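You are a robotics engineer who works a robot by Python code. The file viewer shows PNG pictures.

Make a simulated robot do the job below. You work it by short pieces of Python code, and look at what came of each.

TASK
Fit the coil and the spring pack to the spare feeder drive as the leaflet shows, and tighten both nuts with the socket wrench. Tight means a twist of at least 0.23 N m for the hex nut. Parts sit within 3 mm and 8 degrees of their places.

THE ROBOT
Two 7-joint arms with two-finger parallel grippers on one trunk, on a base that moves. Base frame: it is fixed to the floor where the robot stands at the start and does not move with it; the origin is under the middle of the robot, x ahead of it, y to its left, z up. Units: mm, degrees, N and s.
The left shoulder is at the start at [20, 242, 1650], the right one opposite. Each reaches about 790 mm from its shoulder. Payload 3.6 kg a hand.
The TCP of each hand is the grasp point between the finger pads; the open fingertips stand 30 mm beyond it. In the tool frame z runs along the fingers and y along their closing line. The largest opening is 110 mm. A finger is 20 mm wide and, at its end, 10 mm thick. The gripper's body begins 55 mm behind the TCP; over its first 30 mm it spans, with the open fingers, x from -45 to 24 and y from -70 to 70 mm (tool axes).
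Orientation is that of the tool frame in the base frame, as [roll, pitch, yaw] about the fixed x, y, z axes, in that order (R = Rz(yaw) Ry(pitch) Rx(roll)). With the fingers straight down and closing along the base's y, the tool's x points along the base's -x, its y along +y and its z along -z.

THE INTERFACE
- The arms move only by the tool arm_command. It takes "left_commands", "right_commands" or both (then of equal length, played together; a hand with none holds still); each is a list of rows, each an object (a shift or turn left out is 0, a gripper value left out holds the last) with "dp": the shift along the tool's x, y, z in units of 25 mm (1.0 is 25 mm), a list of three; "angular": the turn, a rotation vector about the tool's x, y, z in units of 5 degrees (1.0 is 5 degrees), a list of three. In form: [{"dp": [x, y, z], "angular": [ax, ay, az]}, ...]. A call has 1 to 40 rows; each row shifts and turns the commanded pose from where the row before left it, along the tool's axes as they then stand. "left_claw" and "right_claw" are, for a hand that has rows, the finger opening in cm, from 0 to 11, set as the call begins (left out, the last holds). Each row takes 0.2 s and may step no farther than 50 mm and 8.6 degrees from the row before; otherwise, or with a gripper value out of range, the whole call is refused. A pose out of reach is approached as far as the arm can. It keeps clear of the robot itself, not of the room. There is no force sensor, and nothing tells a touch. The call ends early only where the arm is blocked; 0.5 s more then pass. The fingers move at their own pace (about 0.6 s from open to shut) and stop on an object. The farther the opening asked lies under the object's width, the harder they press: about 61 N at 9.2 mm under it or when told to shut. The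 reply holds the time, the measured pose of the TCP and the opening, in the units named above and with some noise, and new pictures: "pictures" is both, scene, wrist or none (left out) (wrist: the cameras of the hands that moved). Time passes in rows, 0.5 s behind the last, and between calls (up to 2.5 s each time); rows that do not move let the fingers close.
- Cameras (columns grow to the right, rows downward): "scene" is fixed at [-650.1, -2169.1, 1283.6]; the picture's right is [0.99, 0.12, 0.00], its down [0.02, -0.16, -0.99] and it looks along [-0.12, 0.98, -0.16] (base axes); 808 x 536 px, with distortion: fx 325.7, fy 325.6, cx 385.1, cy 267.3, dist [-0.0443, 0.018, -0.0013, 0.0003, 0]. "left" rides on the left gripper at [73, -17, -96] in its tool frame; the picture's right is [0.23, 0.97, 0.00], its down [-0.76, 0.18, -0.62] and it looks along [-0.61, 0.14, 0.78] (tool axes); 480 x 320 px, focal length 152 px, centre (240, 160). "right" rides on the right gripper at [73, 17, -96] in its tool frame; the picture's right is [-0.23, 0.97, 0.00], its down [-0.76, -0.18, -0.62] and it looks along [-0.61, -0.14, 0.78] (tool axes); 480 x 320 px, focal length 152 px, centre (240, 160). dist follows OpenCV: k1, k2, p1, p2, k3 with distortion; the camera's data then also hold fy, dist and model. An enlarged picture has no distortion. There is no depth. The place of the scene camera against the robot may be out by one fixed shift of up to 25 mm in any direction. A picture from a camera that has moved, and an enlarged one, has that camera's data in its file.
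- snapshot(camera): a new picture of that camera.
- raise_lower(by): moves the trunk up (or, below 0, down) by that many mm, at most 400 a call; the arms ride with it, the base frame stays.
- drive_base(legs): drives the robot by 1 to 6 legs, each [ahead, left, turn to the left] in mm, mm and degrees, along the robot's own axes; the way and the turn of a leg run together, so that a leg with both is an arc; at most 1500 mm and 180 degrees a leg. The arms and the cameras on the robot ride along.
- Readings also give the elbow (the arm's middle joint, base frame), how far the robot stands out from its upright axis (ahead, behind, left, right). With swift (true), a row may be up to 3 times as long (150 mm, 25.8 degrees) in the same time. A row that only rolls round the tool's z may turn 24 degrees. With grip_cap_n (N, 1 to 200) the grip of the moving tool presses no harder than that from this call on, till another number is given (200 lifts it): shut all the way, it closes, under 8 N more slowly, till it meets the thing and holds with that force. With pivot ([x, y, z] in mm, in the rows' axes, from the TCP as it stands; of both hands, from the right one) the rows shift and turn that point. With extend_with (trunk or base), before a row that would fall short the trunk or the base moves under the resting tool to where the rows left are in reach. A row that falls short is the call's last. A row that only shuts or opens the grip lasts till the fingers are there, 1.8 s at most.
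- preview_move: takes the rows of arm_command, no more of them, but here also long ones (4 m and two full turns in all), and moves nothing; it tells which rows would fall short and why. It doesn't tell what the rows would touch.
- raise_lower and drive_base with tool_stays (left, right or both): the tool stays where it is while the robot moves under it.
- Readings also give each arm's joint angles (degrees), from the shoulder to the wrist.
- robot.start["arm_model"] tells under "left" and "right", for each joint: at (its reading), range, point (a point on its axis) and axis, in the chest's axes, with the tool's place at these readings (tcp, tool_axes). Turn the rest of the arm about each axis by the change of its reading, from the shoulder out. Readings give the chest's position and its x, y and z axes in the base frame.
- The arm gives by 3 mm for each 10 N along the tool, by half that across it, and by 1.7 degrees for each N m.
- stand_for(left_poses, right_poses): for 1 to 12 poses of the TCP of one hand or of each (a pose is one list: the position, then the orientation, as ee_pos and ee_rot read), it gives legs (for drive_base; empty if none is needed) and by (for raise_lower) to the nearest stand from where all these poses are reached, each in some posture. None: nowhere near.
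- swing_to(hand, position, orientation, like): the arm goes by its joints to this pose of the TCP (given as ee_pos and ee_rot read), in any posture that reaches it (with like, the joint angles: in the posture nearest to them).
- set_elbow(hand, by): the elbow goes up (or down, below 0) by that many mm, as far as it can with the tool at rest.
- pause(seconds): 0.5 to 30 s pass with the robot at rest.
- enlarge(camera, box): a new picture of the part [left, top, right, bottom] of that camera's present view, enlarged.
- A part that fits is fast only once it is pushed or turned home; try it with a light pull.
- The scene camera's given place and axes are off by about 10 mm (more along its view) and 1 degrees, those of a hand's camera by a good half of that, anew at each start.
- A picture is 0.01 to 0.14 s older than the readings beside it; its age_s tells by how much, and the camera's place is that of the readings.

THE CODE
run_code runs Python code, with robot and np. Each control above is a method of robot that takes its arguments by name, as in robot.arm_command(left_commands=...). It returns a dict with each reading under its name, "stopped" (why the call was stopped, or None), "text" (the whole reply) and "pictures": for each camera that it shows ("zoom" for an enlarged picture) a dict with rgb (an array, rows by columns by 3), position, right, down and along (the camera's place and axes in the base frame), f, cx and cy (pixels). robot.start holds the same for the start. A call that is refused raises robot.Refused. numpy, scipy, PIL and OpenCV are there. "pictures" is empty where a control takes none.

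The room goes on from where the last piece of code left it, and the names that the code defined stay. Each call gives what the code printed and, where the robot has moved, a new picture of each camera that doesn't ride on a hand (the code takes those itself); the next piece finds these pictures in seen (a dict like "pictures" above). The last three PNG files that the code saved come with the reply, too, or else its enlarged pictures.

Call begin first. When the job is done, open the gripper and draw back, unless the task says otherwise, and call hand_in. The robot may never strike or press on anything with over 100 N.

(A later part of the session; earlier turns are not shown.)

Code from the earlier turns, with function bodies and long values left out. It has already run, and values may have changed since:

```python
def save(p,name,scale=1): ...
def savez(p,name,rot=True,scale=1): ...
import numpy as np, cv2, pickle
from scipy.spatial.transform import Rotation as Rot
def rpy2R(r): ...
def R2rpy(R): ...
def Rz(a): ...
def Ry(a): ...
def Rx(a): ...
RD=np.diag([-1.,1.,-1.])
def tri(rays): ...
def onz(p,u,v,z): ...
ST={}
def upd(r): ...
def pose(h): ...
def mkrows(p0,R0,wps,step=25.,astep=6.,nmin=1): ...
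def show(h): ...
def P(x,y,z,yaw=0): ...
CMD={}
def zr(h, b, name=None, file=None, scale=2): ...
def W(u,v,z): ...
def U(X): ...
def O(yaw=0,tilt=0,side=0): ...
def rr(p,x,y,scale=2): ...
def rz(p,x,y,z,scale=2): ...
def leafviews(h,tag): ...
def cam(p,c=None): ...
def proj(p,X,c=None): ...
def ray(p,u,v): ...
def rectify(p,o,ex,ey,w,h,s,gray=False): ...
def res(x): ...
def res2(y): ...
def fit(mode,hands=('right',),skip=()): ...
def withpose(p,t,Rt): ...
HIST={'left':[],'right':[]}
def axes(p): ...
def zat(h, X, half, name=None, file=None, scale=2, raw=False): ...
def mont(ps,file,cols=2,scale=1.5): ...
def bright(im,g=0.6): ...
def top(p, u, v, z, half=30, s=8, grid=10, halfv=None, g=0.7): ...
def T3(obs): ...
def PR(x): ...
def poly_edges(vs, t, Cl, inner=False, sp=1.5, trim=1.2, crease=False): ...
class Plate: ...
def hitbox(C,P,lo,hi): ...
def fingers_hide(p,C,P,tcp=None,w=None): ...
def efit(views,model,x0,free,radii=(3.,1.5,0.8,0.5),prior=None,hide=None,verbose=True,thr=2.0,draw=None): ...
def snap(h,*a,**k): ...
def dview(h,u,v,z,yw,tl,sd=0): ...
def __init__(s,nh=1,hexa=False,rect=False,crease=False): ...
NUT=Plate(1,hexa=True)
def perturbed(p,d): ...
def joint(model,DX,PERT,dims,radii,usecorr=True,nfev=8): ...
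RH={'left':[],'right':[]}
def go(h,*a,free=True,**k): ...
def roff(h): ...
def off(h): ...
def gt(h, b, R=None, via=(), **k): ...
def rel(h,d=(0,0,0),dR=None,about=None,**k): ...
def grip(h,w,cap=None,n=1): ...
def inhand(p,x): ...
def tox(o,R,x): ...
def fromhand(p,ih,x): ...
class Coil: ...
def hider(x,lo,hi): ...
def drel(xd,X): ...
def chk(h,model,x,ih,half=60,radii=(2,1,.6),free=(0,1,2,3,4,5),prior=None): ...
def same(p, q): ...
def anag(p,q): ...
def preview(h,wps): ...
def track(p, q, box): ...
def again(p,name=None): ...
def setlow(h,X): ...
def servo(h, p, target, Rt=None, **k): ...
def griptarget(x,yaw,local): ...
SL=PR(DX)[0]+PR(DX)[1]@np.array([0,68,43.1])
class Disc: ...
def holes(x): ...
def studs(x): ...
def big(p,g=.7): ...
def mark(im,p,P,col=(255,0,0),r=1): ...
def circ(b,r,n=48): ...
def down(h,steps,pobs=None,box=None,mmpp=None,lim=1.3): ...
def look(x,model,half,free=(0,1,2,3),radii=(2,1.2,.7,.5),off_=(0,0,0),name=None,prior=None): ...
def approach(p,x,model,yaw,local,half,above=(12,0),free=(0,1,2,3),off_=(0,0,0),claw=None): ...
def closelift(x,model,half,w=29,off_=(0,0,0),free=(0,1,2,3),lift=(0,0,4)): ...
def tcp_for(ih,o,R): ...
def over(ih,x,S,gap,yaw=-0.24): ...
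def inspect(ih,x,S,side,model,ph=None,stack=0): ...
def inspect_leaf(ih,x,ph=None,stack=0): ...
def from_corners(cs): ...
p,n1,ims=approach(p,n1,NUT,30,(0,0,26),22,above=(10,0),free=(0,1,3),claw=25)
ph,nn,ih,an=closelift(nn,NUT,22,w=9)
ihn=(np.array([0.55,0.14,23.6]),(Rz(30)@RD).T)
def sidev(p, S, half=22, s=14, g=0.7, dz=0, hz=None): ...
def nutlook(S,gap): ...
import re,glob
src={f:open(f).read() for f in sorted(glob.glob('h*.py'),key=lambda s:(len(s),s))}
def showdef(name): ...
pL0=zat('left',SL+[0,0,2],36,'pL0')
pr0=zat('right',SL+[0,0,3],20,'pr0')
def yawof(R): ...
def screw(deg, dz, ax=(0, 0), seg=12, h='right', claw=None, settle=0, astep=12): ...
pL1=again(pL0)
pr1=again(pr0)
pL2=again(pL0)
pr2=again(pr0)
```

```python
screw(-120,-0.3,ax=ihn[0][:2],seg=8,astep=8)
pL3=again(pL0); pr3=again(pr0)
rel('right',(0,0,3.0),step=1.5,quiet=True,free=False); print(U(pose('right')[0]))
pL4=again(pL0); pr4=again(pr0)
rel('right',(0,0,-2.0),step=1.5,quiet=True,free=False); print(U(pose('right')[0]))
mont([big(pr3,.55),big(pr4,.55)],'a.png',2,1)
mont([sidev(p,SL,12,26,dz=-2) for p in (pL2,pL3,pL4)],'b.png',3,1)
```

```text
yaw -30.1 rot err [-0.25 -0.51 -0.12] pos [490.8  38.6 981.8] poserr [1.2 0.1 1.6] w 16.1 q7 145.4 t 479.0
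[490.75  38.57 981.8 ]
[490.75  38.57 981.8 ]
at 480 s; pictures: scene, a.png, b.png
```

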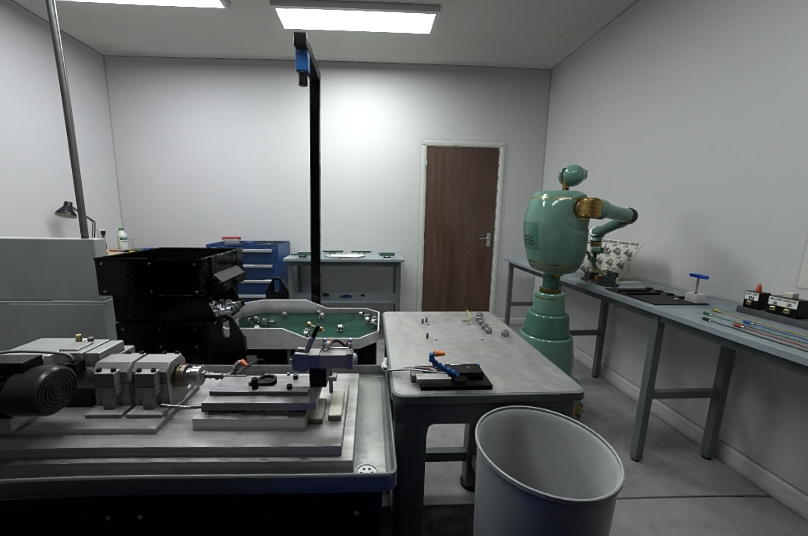

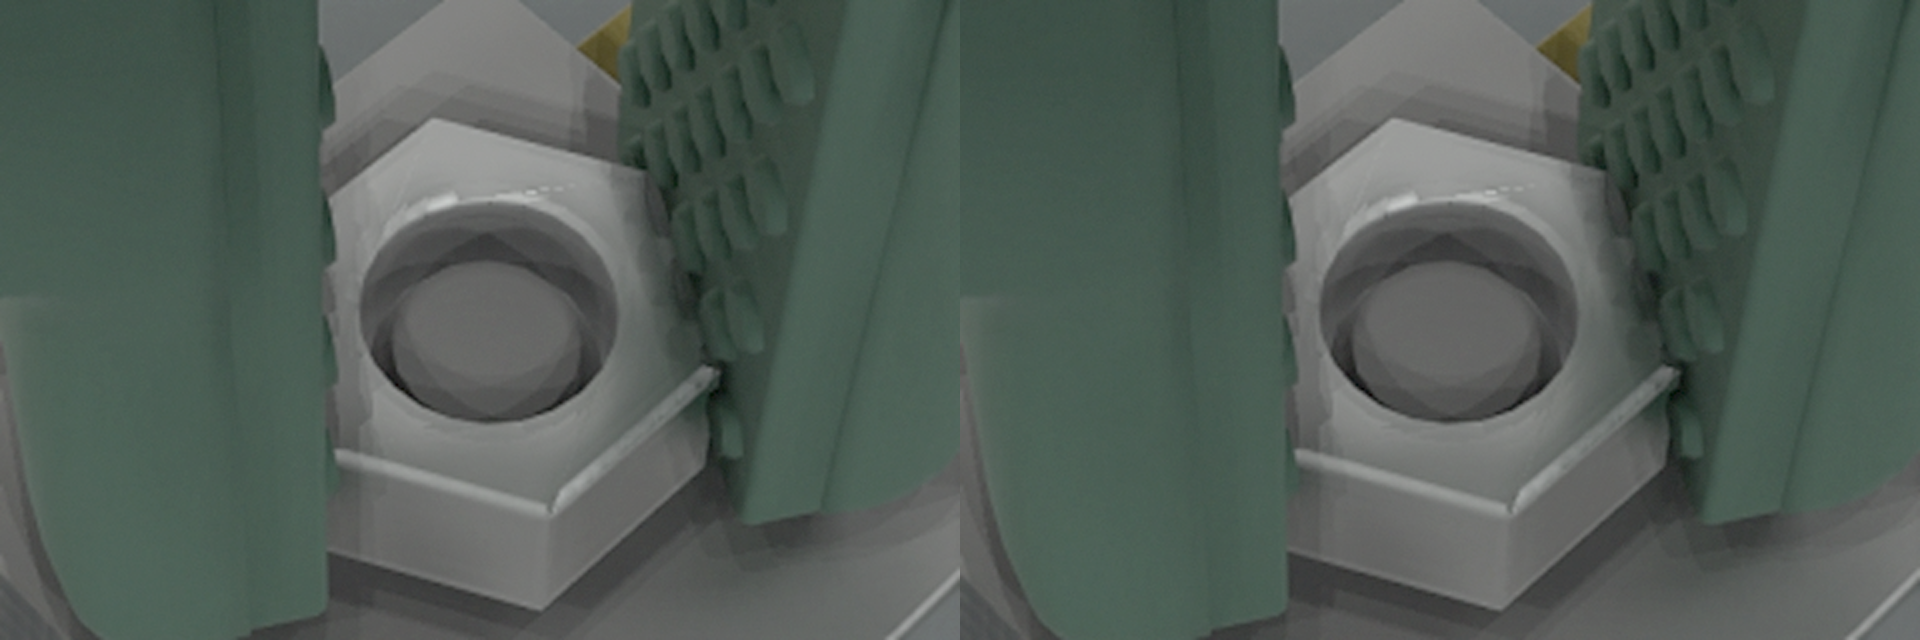

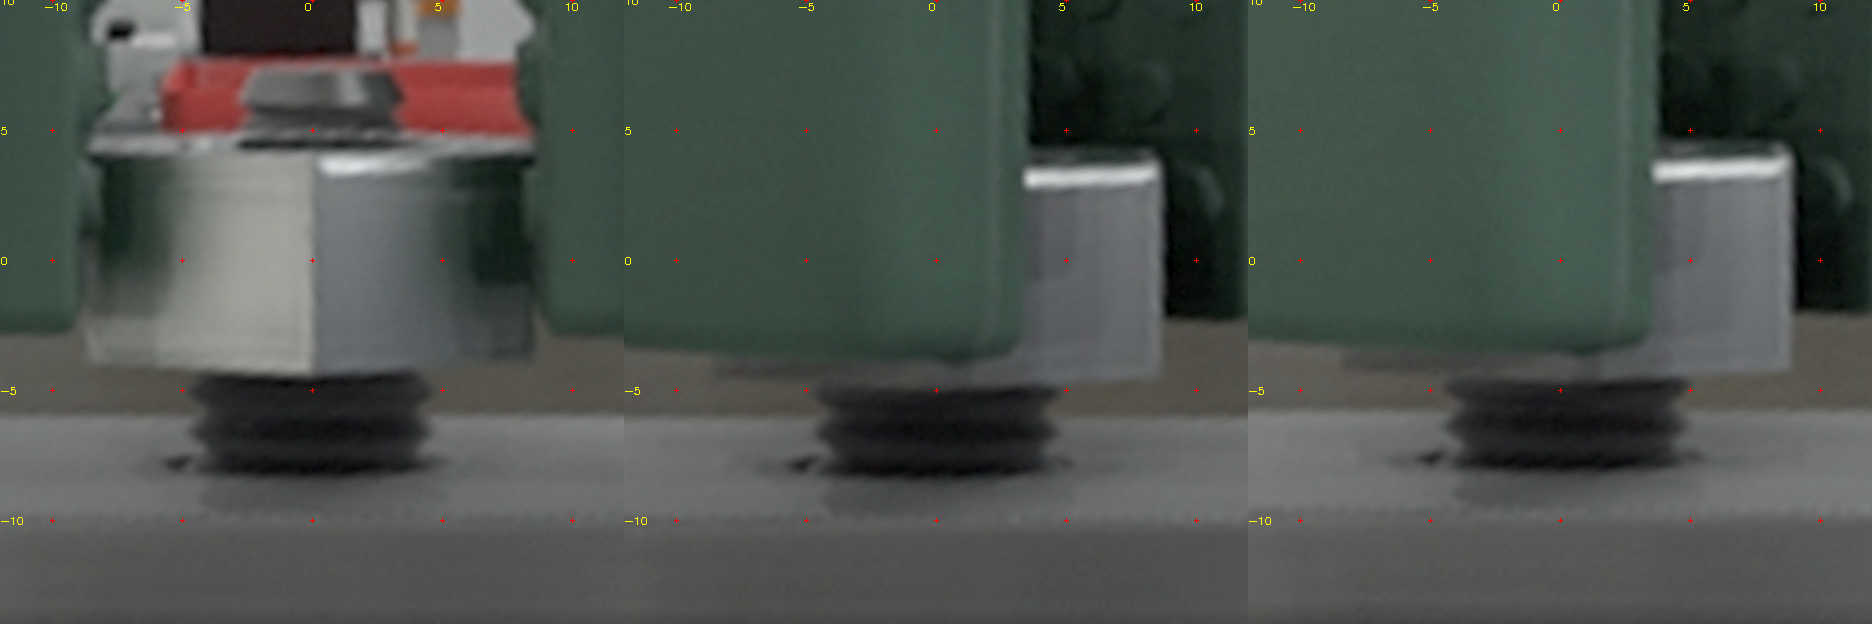

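```python
grip('right',30,n=2)
pL5=again(pL0); pr5=again(pr0)
screw(300,0,ax=ihn[0][:2],seg=15,astep=8)
pL6=again(pL0); pr6=again(pr0)
mont([big(pr5,.55),big(pr6,.55)],'a.png',2,1)
mont([sidev(p,SL,22.8,14) for p in (pL5,pL6)],'b.png',3,1)
```

```text
right w 30.0 pos [490.78  39.27 983.3 ] t 480.9
yaw -89.8 rot err [ 0.16 -0.11  0.18] pos [488.4  38.4 982.6] poserr [-0.7  0.   1.4] w 30.0 q7 -148.1 t 489.4
at 489 s; pictures: scene, a.png, b.png
```

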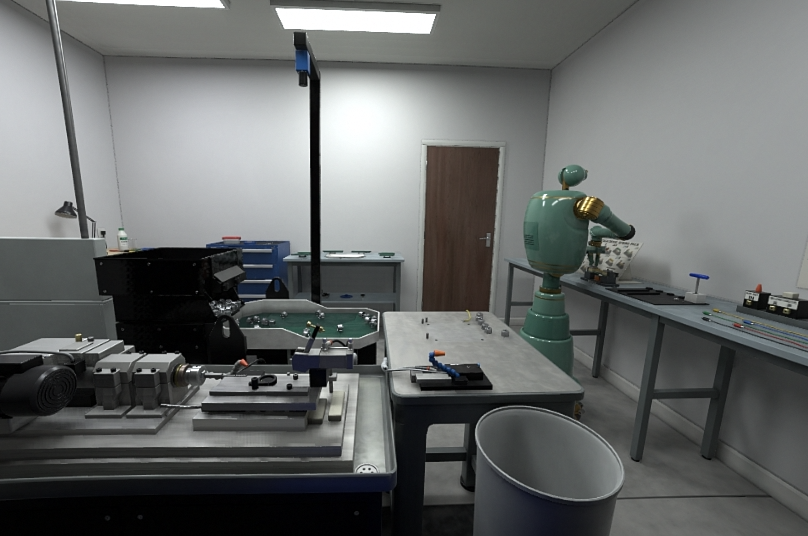

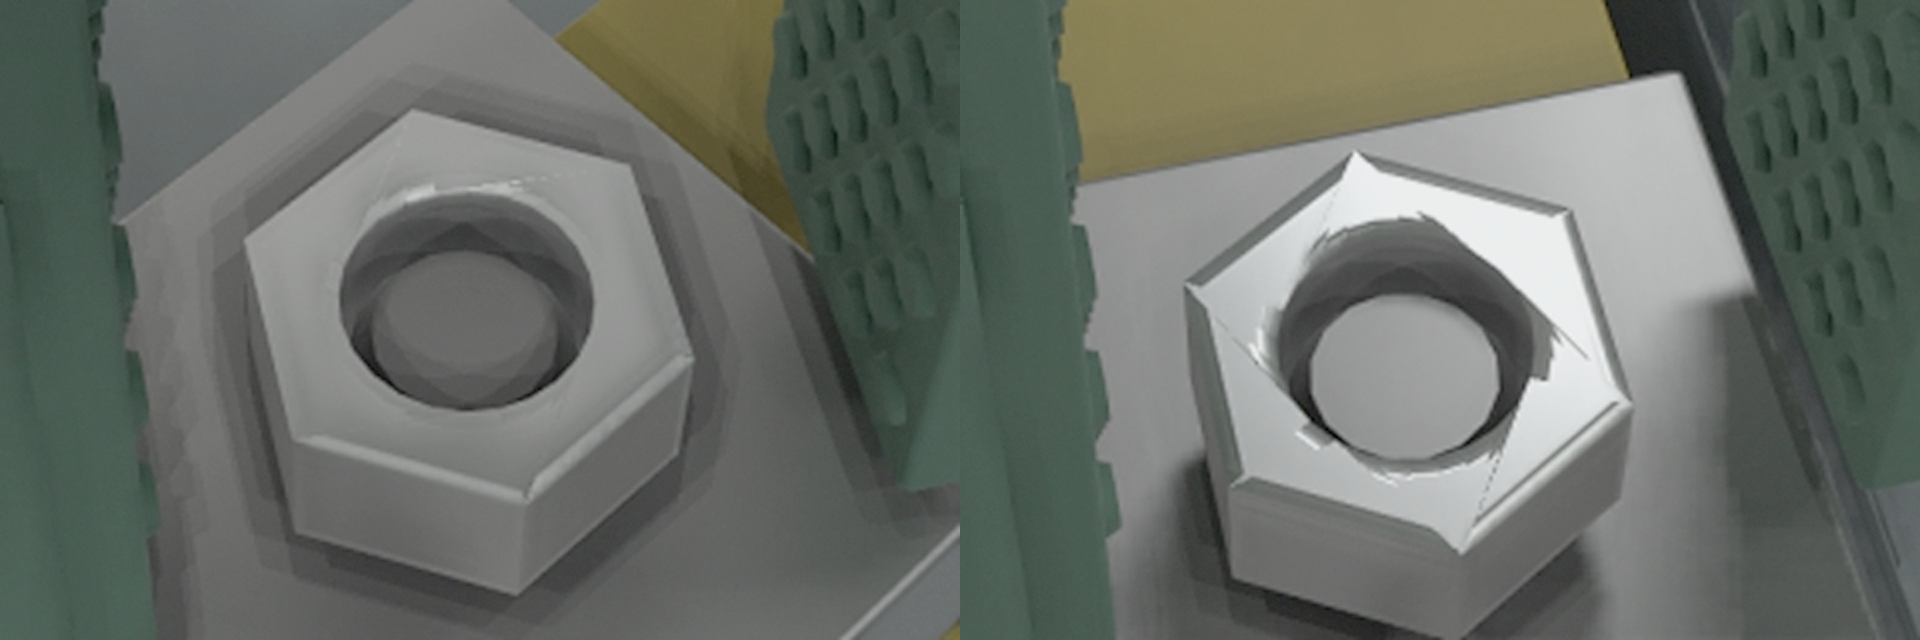

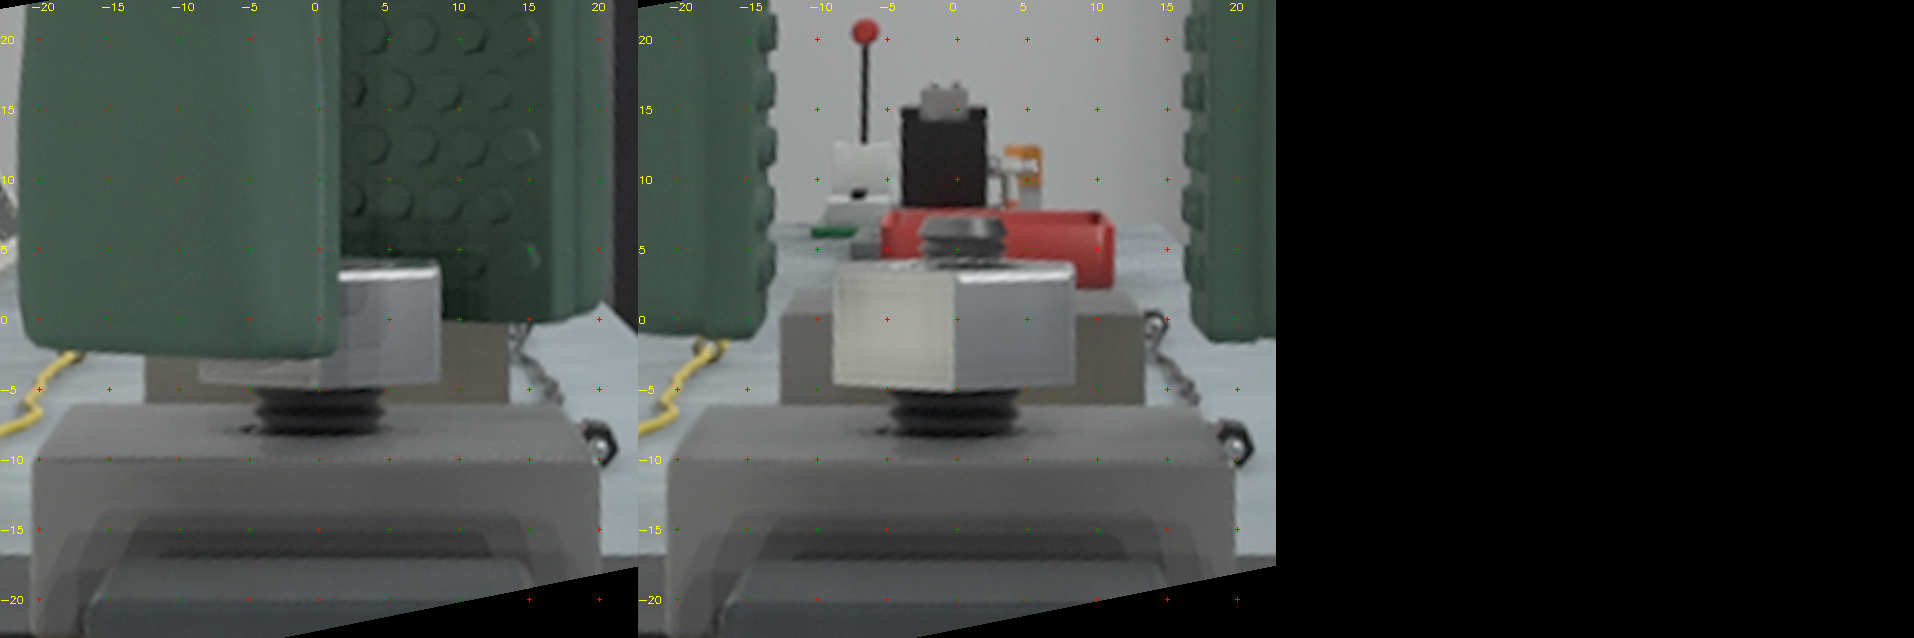

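```python
xn=fromhand(pr0,ihn,nn); xn[2]-=1.3; xn[4]=xn[5]=0
p,xn,im=look(xn,NUT,20,free=(0,1,2,3)); print(xn[:6], inhand(p,xn)[0])
p,xn,ims=approach(p,xn,NUT,30,(0,0,23.6),20,above=(0,))
print(xn[:6])
pL6=again(pL0)
mont([im,ims[0],sidev(pL6,SL,22.8,14)],'a.png',3,1)
```

```text
[ 489.33   33.78  946.11 -120.07    0.      0.  ] n [58] med 0.05
[ 489.33   33.78  946.11 -120.07    0.      0.  ] [-4.76  0.25 35.54]
[ 488.82   32.34  943.83 -119.82    0.      0.  ] n [57] med 0.05
  inhand [-2.36 -0.48 28.08] rot err [-0.13  0.1   0.66] [67.2, -7.7, -90.3, 79.0, 98.1, -106.9, -148.5]
[ 488.82   32.34  943.83 -119.82    0.      0.  ]
at 491 s; pictures: scene
```

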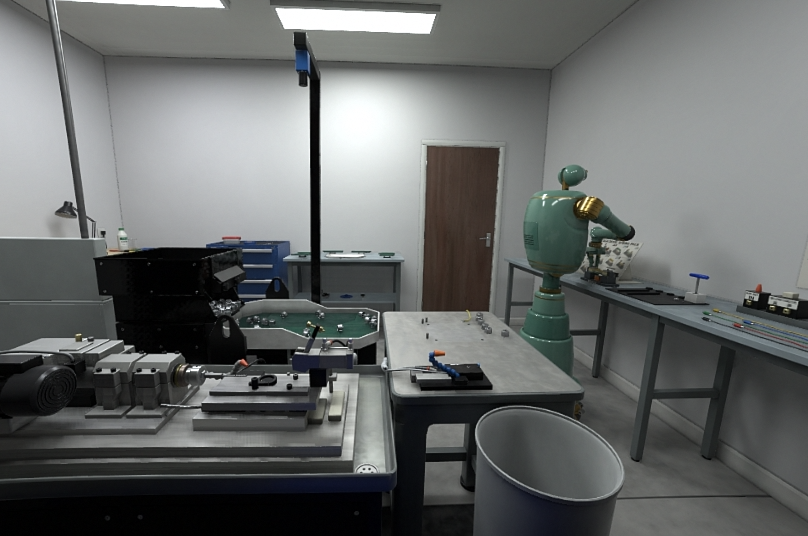

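```python
print(U(pose('right')[0]), U(CMD['right'][0]+off('right')), nn, n1)
pa=again(pL0); ra=again(pr0)
rel('right',(0,0,12),step=4,quiet=True,free=False); print(U(pose('right')[0]), U(CMD['right'][0]+off('right')))
pb=again(pL0); rb=again(pr0)
mont([sidev(pa,SL,22.8,14),sidev(pb,SL,22.8,14)],'b.png',2,1)
mont([big(ra,.55),big(rb,.55)],'c.png',2,1)
```

```text
[489.43  36.26 975.5 ] [489.48  33.79 969.51] [ 609.76 -288.66  863.52  -21.01    0.      0.     17.15   17.2     8.     10.55    0.  ] [ 609.85 -289.29  864.2   -20.12    0.      0.     17.15   17.2     8.     10.55    0.  ]
[488.56  33.06 983.  ] [489.48  33.79 981.51]
at 491 s; pictures: scene, b.png, c.png
```

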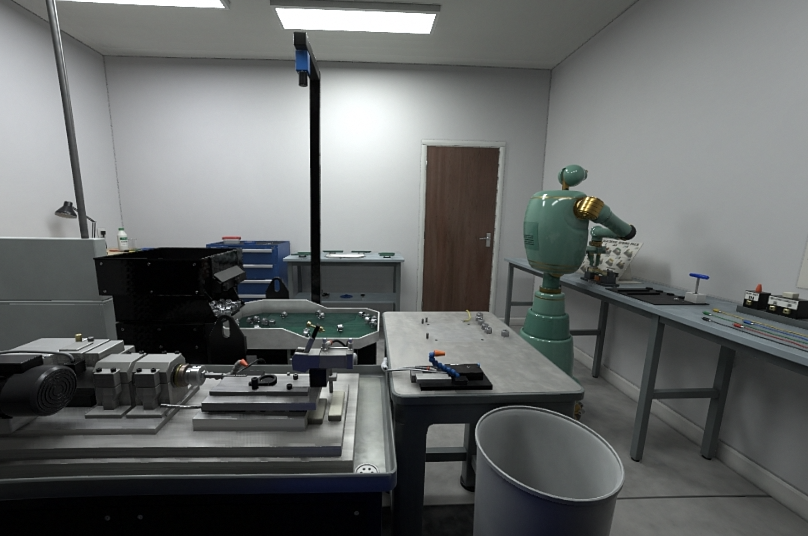

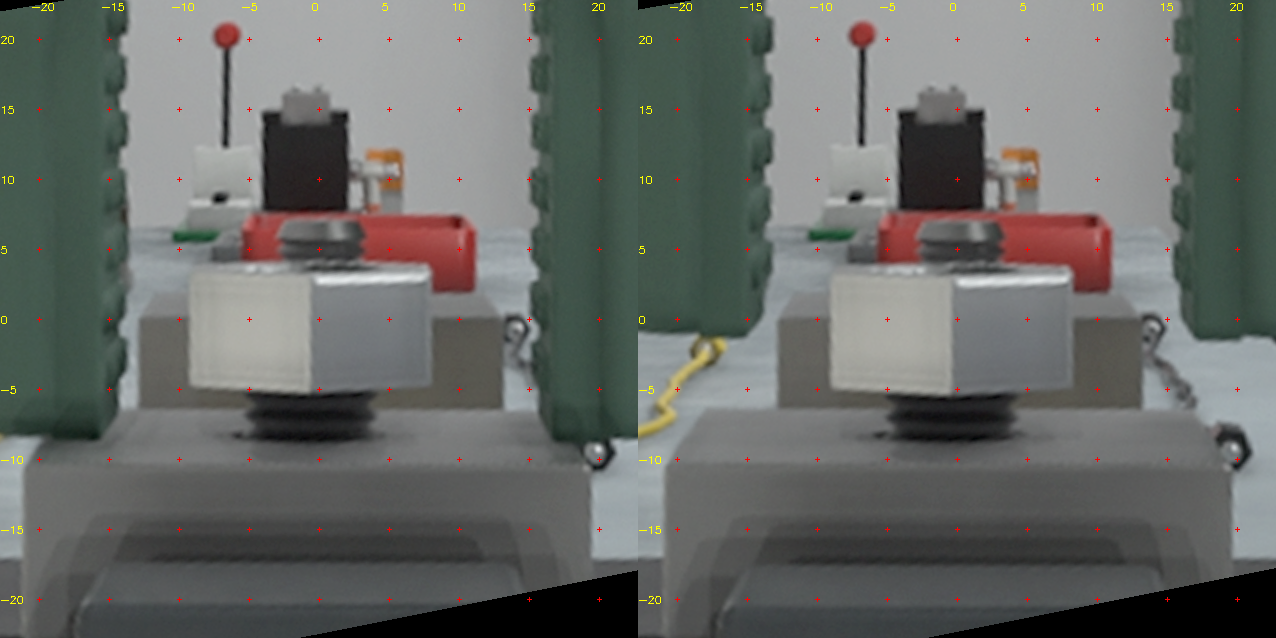

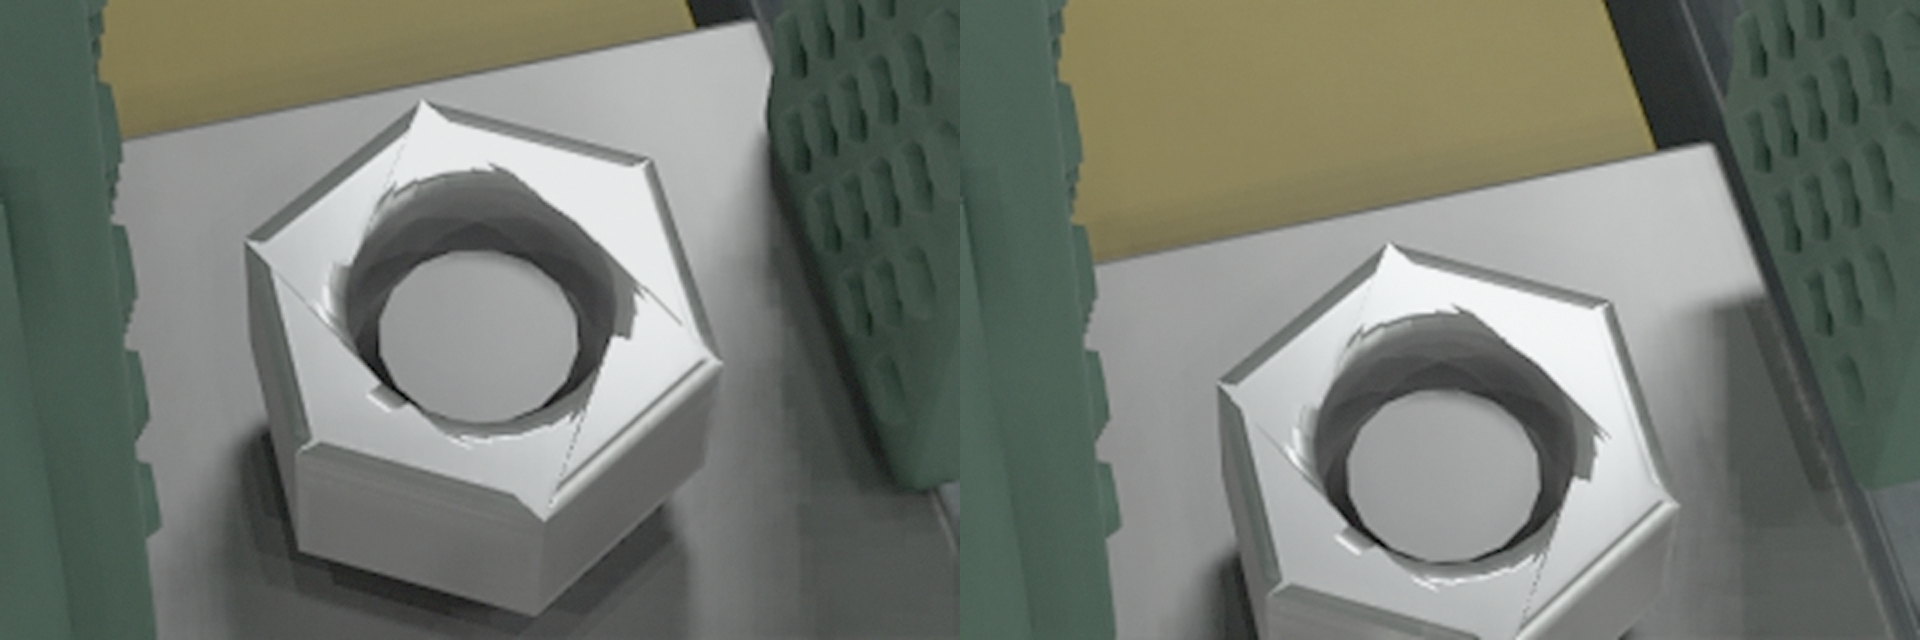

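```python
showdef('NUT'); showdef('efit'); showdef('mont')
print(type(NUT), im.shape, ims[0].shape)
mont([im,ims[0]],'a.png',2,1)
```

```text
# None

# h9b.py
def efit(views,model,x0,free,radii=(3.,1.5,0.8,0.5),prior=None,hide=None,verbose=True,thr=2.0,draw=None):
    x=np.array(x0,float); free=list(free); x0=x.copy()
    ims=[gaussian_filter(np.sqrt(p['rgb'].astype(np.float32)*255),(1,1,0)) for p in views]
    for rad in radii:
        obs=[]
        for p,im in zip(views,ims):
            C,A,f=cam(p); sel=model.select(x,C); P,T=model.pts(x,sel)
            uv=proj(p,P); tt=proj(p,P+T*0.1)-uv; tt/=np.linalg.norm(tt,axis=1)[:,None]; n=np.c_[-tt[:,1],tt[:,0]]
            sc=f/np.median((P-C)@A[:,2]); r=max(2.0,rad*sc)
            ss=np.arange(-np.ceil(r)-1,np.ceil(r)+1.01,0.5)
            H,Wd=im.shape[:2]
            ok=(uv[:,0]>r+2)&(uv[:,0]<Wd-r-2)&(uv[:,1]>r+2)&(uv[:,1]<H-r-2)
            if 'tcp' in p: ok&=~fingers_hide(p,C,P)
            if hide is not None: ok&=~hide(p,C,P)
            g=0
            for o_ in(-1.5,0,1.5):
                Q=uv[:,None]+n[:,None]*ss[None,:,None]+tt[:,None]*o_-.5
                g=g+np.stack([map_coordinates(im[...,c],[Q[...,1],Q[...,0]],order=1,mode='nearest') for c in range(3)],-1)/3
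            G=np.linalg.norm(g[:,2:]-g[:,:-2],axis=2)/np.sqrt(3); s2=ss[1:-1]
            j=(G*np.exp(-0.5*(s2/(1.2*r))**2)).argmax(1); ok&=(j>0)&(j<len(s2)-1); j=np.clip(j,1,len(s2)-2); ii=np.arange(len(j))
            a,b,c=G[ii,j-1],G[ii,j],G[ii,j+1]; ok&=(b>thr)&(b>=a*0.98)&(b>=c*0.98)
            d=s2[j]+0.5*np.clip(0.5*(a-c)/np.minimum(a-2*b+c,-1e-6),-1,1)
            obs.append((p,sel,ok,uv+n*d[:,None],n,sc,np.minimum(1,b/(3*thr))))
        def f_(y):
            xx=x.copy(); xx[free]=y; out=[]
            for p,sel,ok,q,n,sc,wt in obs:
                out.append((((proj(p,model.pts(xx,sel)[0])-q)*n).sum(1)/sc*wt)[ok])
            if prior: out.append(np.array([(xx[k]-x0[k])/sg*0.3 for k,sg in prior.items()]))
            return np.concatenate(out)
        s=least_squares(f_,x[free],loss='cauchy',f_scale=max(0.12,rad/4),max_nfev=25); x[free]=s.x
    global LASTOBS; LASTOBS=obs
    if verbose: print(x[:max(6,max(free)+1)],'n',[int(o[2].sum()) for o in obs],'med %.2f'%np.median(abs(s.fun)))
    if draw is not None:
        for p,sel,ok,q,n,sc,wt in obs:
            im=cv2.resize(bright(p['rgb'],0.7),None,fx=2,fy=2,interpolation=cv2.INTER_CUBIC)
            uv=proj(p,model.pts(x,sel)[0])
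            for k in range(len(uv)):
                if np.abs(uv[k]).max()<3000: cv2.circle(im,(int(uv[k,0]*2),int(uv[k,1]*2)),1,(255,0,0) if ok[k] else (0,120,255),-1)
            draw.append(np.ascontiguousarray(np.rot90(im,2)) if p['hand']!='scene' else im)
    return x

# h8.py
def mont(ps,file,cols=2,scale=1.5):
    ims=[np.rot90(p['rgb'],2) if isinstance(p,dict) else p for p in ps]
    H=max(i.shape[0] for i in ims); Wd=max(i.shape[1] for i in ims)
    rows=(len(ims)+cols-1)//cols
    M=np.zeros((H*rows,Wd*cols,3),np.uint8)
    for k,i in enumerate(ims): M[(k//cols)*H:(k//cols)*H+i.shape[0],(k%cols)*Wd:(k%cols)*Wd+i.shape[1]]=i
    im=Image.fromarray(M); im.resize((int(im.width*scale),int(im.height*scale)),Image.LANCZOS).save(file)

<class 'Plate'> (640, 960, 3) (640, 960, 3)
at 491 s; pictures: a.png
```

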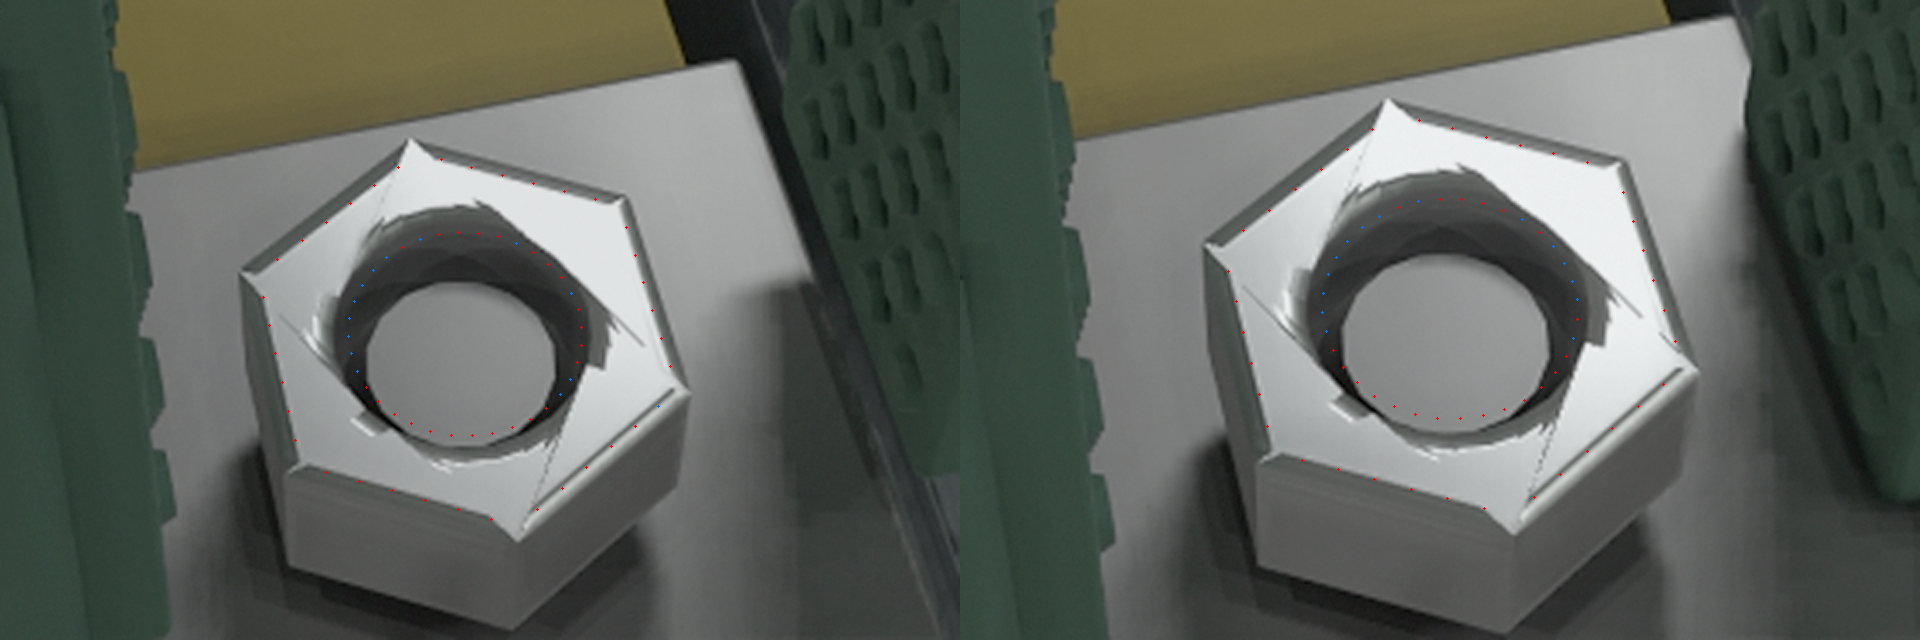

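```python
print(np.array(HIST['right'][-4:])); HIST['right'].pop(); 
if len(RH['right']): print(np.degrees(RH['right'][-2:]))
open('h22.py','a').write('''
def centre(x,model,yaw,local,half,free=(0,1,3),lim=4,move=True,radii=(2,1.2,.7,.5)):
    p,x2,im=look(x,model,half,free,radii=radii); tg,Rg=griptarget(x2,yaw,local); d=tg-p['tcp'][0]
    a=np.degrees(Rot.from_matrix(Rg@p['tcp'][1].T).as_rotvec())
    print('  inhand',inhand(p,x2)[0],'move',U(d),'rot',a.round(2))
    if move:
        if np.linalg.norm(d)>lim or np.abs(a).max()>8: print('  too far, not moved')
        else: servo('right',p,tg,Rg,step=3,settle=1,quiet=True,free=False)
    return p,x2,im
''')
exec(open('h22.py').read())
rel('right',(1.3,6.0,0),step=3,quiet=True,free=False); print(U(pose('right')[0]))
xn=fromhand(pr0,ihn,nn); print(xn[:6]); xn[2]-=1.3; xn[4]=xn[5]=0
p,xn,im=centre(xn,NUT,30,(0,0,23.6),20,move=False)
pL6=again(pL0)
mont([im,sidev(pL6,SL,22.8,14)],'a.png',2,1)
```

```text
[[-0.21 -2.46  1.57]
 [ 1.04 -1.86  0.96]
 [ 1.24 -1.26 -1.24]
 [-0.68  0.46  5.75]]
[[-0.13  0.02 -0.02]
 [ 0.11  0.19 -0.22]]
[489.38  39.42 983.  ]
[ 489.63   38.82  958.23 -120.31    0.06   -0.06]
[ 490.7    39.29  956.93 -120.36    0.      0.  ] n [55] med 0.12
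  inhand [-0.27  0.19 24.79] move [ 0.21 -0.35 -1.19] rot [0.18 0.1  0.17]
at 492 s; pictures: scene, a.png
```

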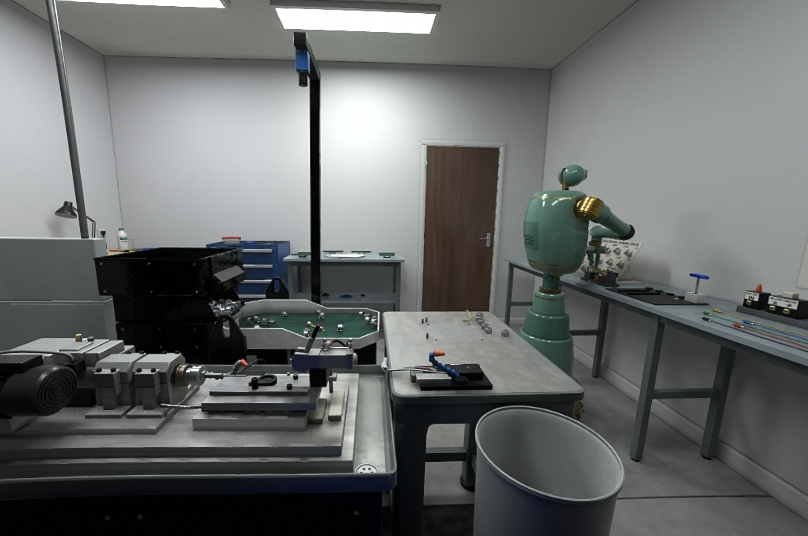

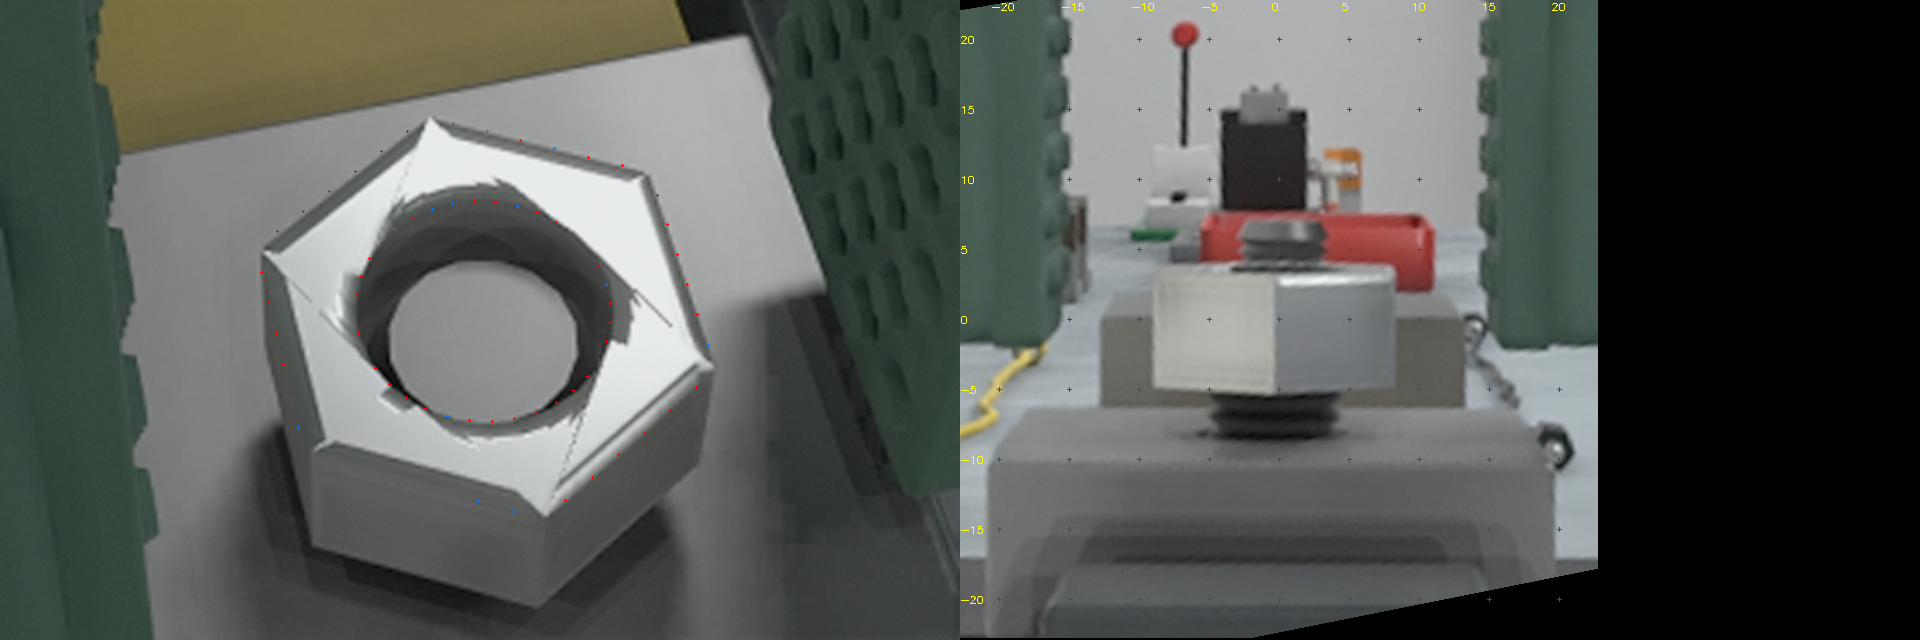

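```python
rel('right',(0.1,-0.2,-1.0),step=3,quiet=True,free=False)
grip('right',10,n=2)
screw(-180,-0.75,ax=(0,0),seg=8,astep=8)
pL7=again(pL0); pr7=again(pr0)
screw(-120,-0.5,ax=(0,0),seg=8,astep=8)
grip('right',30,n=2)
pL8=again(pL0); pr8=again(pr0)
mont([big(pr7,.55),big(pr8,.55)],'a.png',2,1)
mont([sidev(p,SL,12,26,dz=-2) for p in (pL6,pL7,pL8)],'b.png',3,1)
```

```text
right w 15.9 pos [489.33  39.73 982.5 ] t 494.3
yaw 89.5 rot err [-0.38  0.15 -0.26] pos [490.3  39.  980.3] poserr [-0.6 -0.4  0.8] w 15.9 q7 29.1 t 499.3
yaw -30.6 rot err [-0.21 -0.3  -0.36] pos [489.1  41.7 980.6] poserr [-1.8  2.2  1.6] w 15.9 q7 146.0 t 502.7
right w 30.2 pos [492.13  40.05 981.5 ] t 503.4
at 503 s; pictures: scene, a.png, b.png
```

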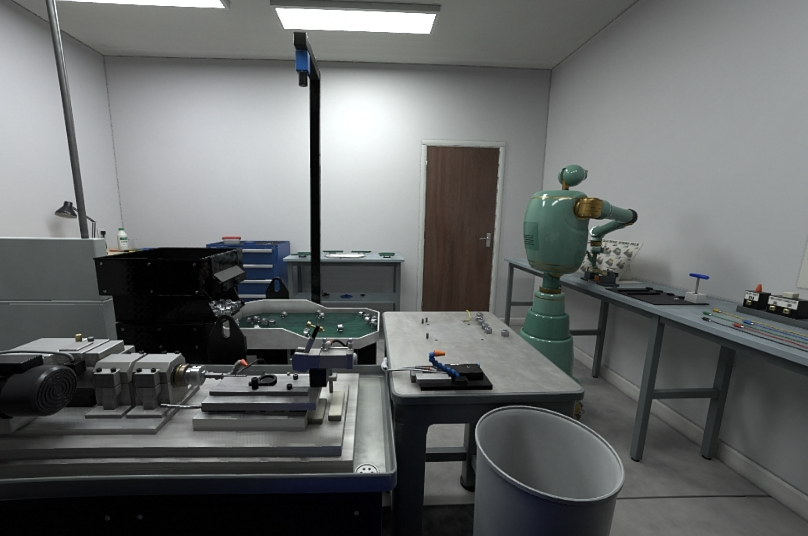

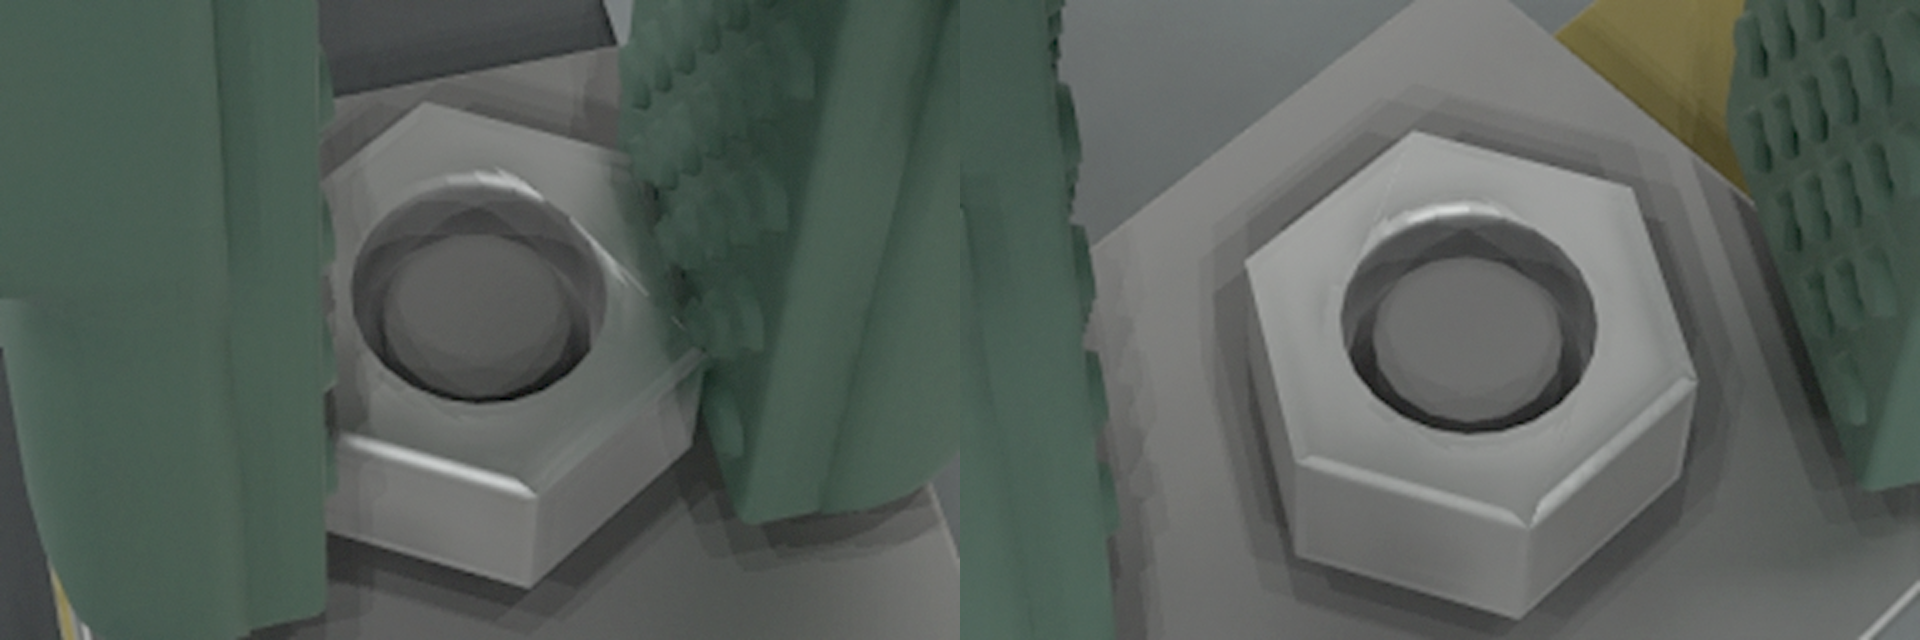

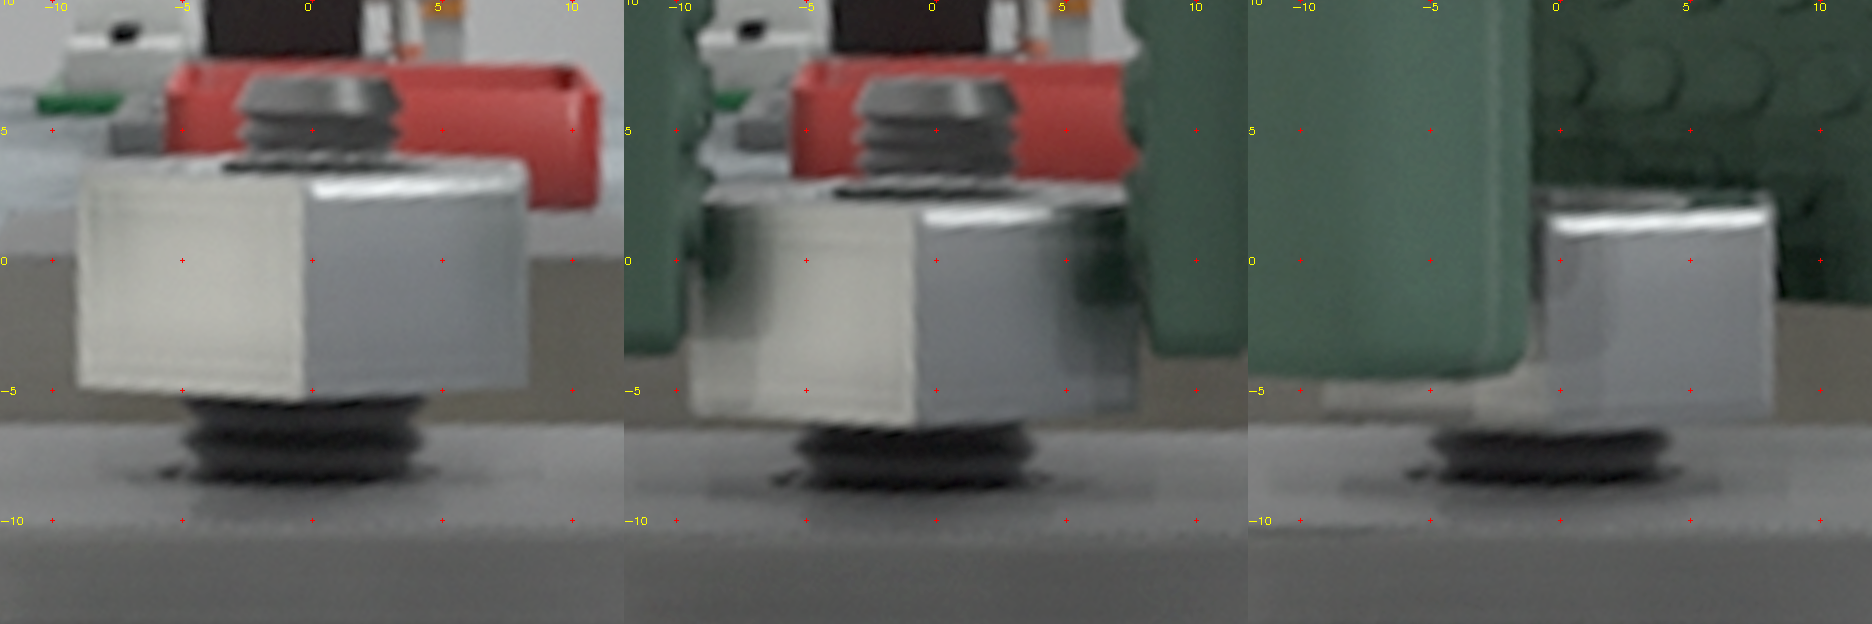

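```python
screw(180,0,ax=(0,0),seg=16,astep=8)
xn[2]-=1.25
p,xn2,im=centre(xn,NUT,-90,(0,0,23.6),20,move=False)
pL9=again(pL0)
mont([im,sidev(pL9,SL,22.8,14)],'a.png',2,1)
```

```text
yaw 149.5 rot err [ 0.01  0.05 -0.26] pos [491.9  39.5 980. ] poserr [1. 0. 1.] w 30.2 q7 -30.0 t 508.6
[ 490.11   39.23  955.68 -109.92    0.      0.  ] n [57] med 0.08
  inhand [-0.72  1.11 24.06] move [-1.25 -0.55 -0.45] rot [-0.07 -0.18 10.59]
at 509 s; pictures: scene, a.png
```

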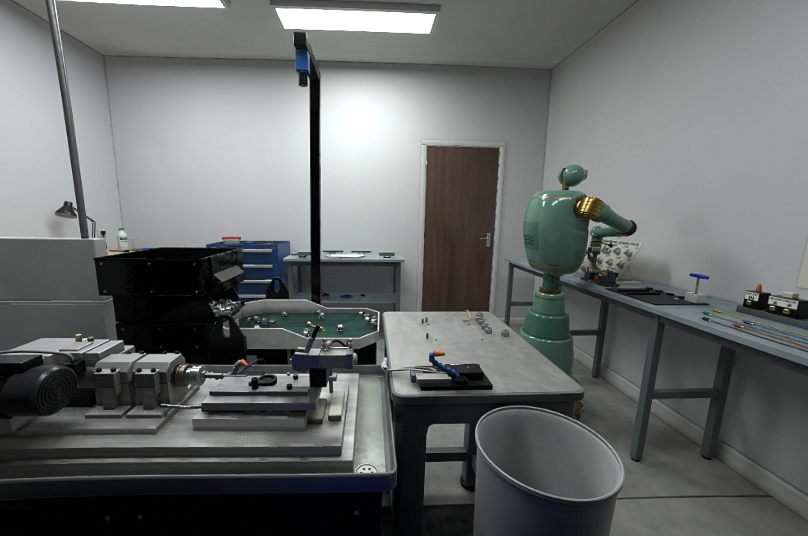

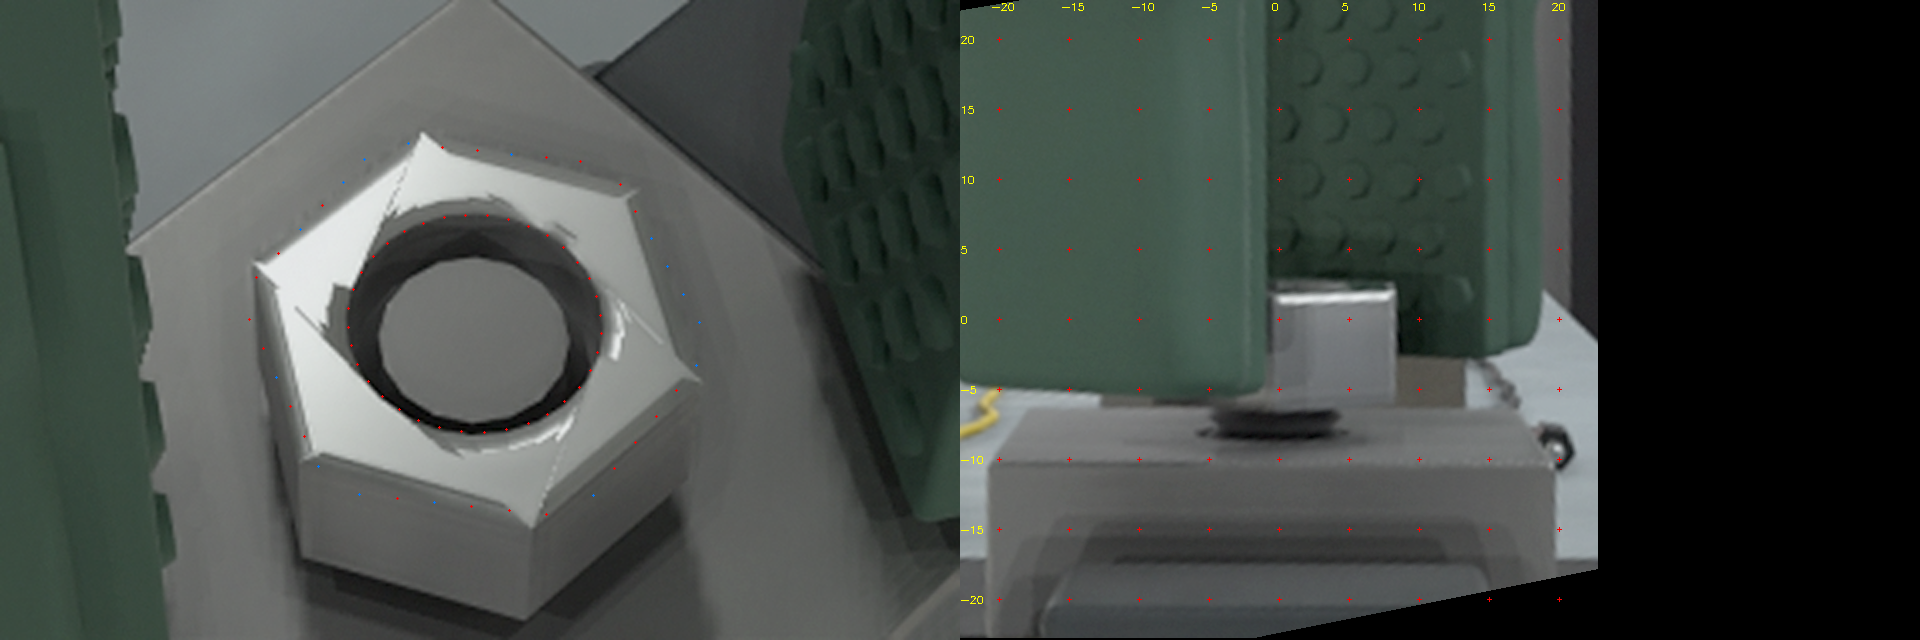

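```python
rel('right',(-1.0,-0.4,0.3),step=3,quiet=True,free=False)
grip('right',10,n=2)
screw(-180,-0.75,ax=(0,0),seg=8,astep=8)
pr10=again(pr0)
grip('right',30,n=2)
rel('right',(0,0,30),step=10,quiet=True)
pL10=again(pL0); pr11=zat('right',SL,40)
mont([big(pr10,.55),big(pr11,.55)],'a.png',2,1)
mont([sidev(p,SL,12,26,dz=-2) for p in (pL9,pL10)],'b.png',2,1)
print(U(pose('right')[0]))
```

```text
right w 16.4 pos [492.07  39.15 981.  ] t 509.9
yaw -30.6 rot err [-0.32 -0.04 -0.36] pos [489.6  39.5 980. ] poserr [-0.3  0.4  1.4] w 16.4 q7 146.1 t 514.9
right w 30.1 pos [490.82  38.35 982.1 ] t 515.6
[ 490.55   39.72 1010.9 ]
at 517 s; pictures: scene, a.png, b.png
```

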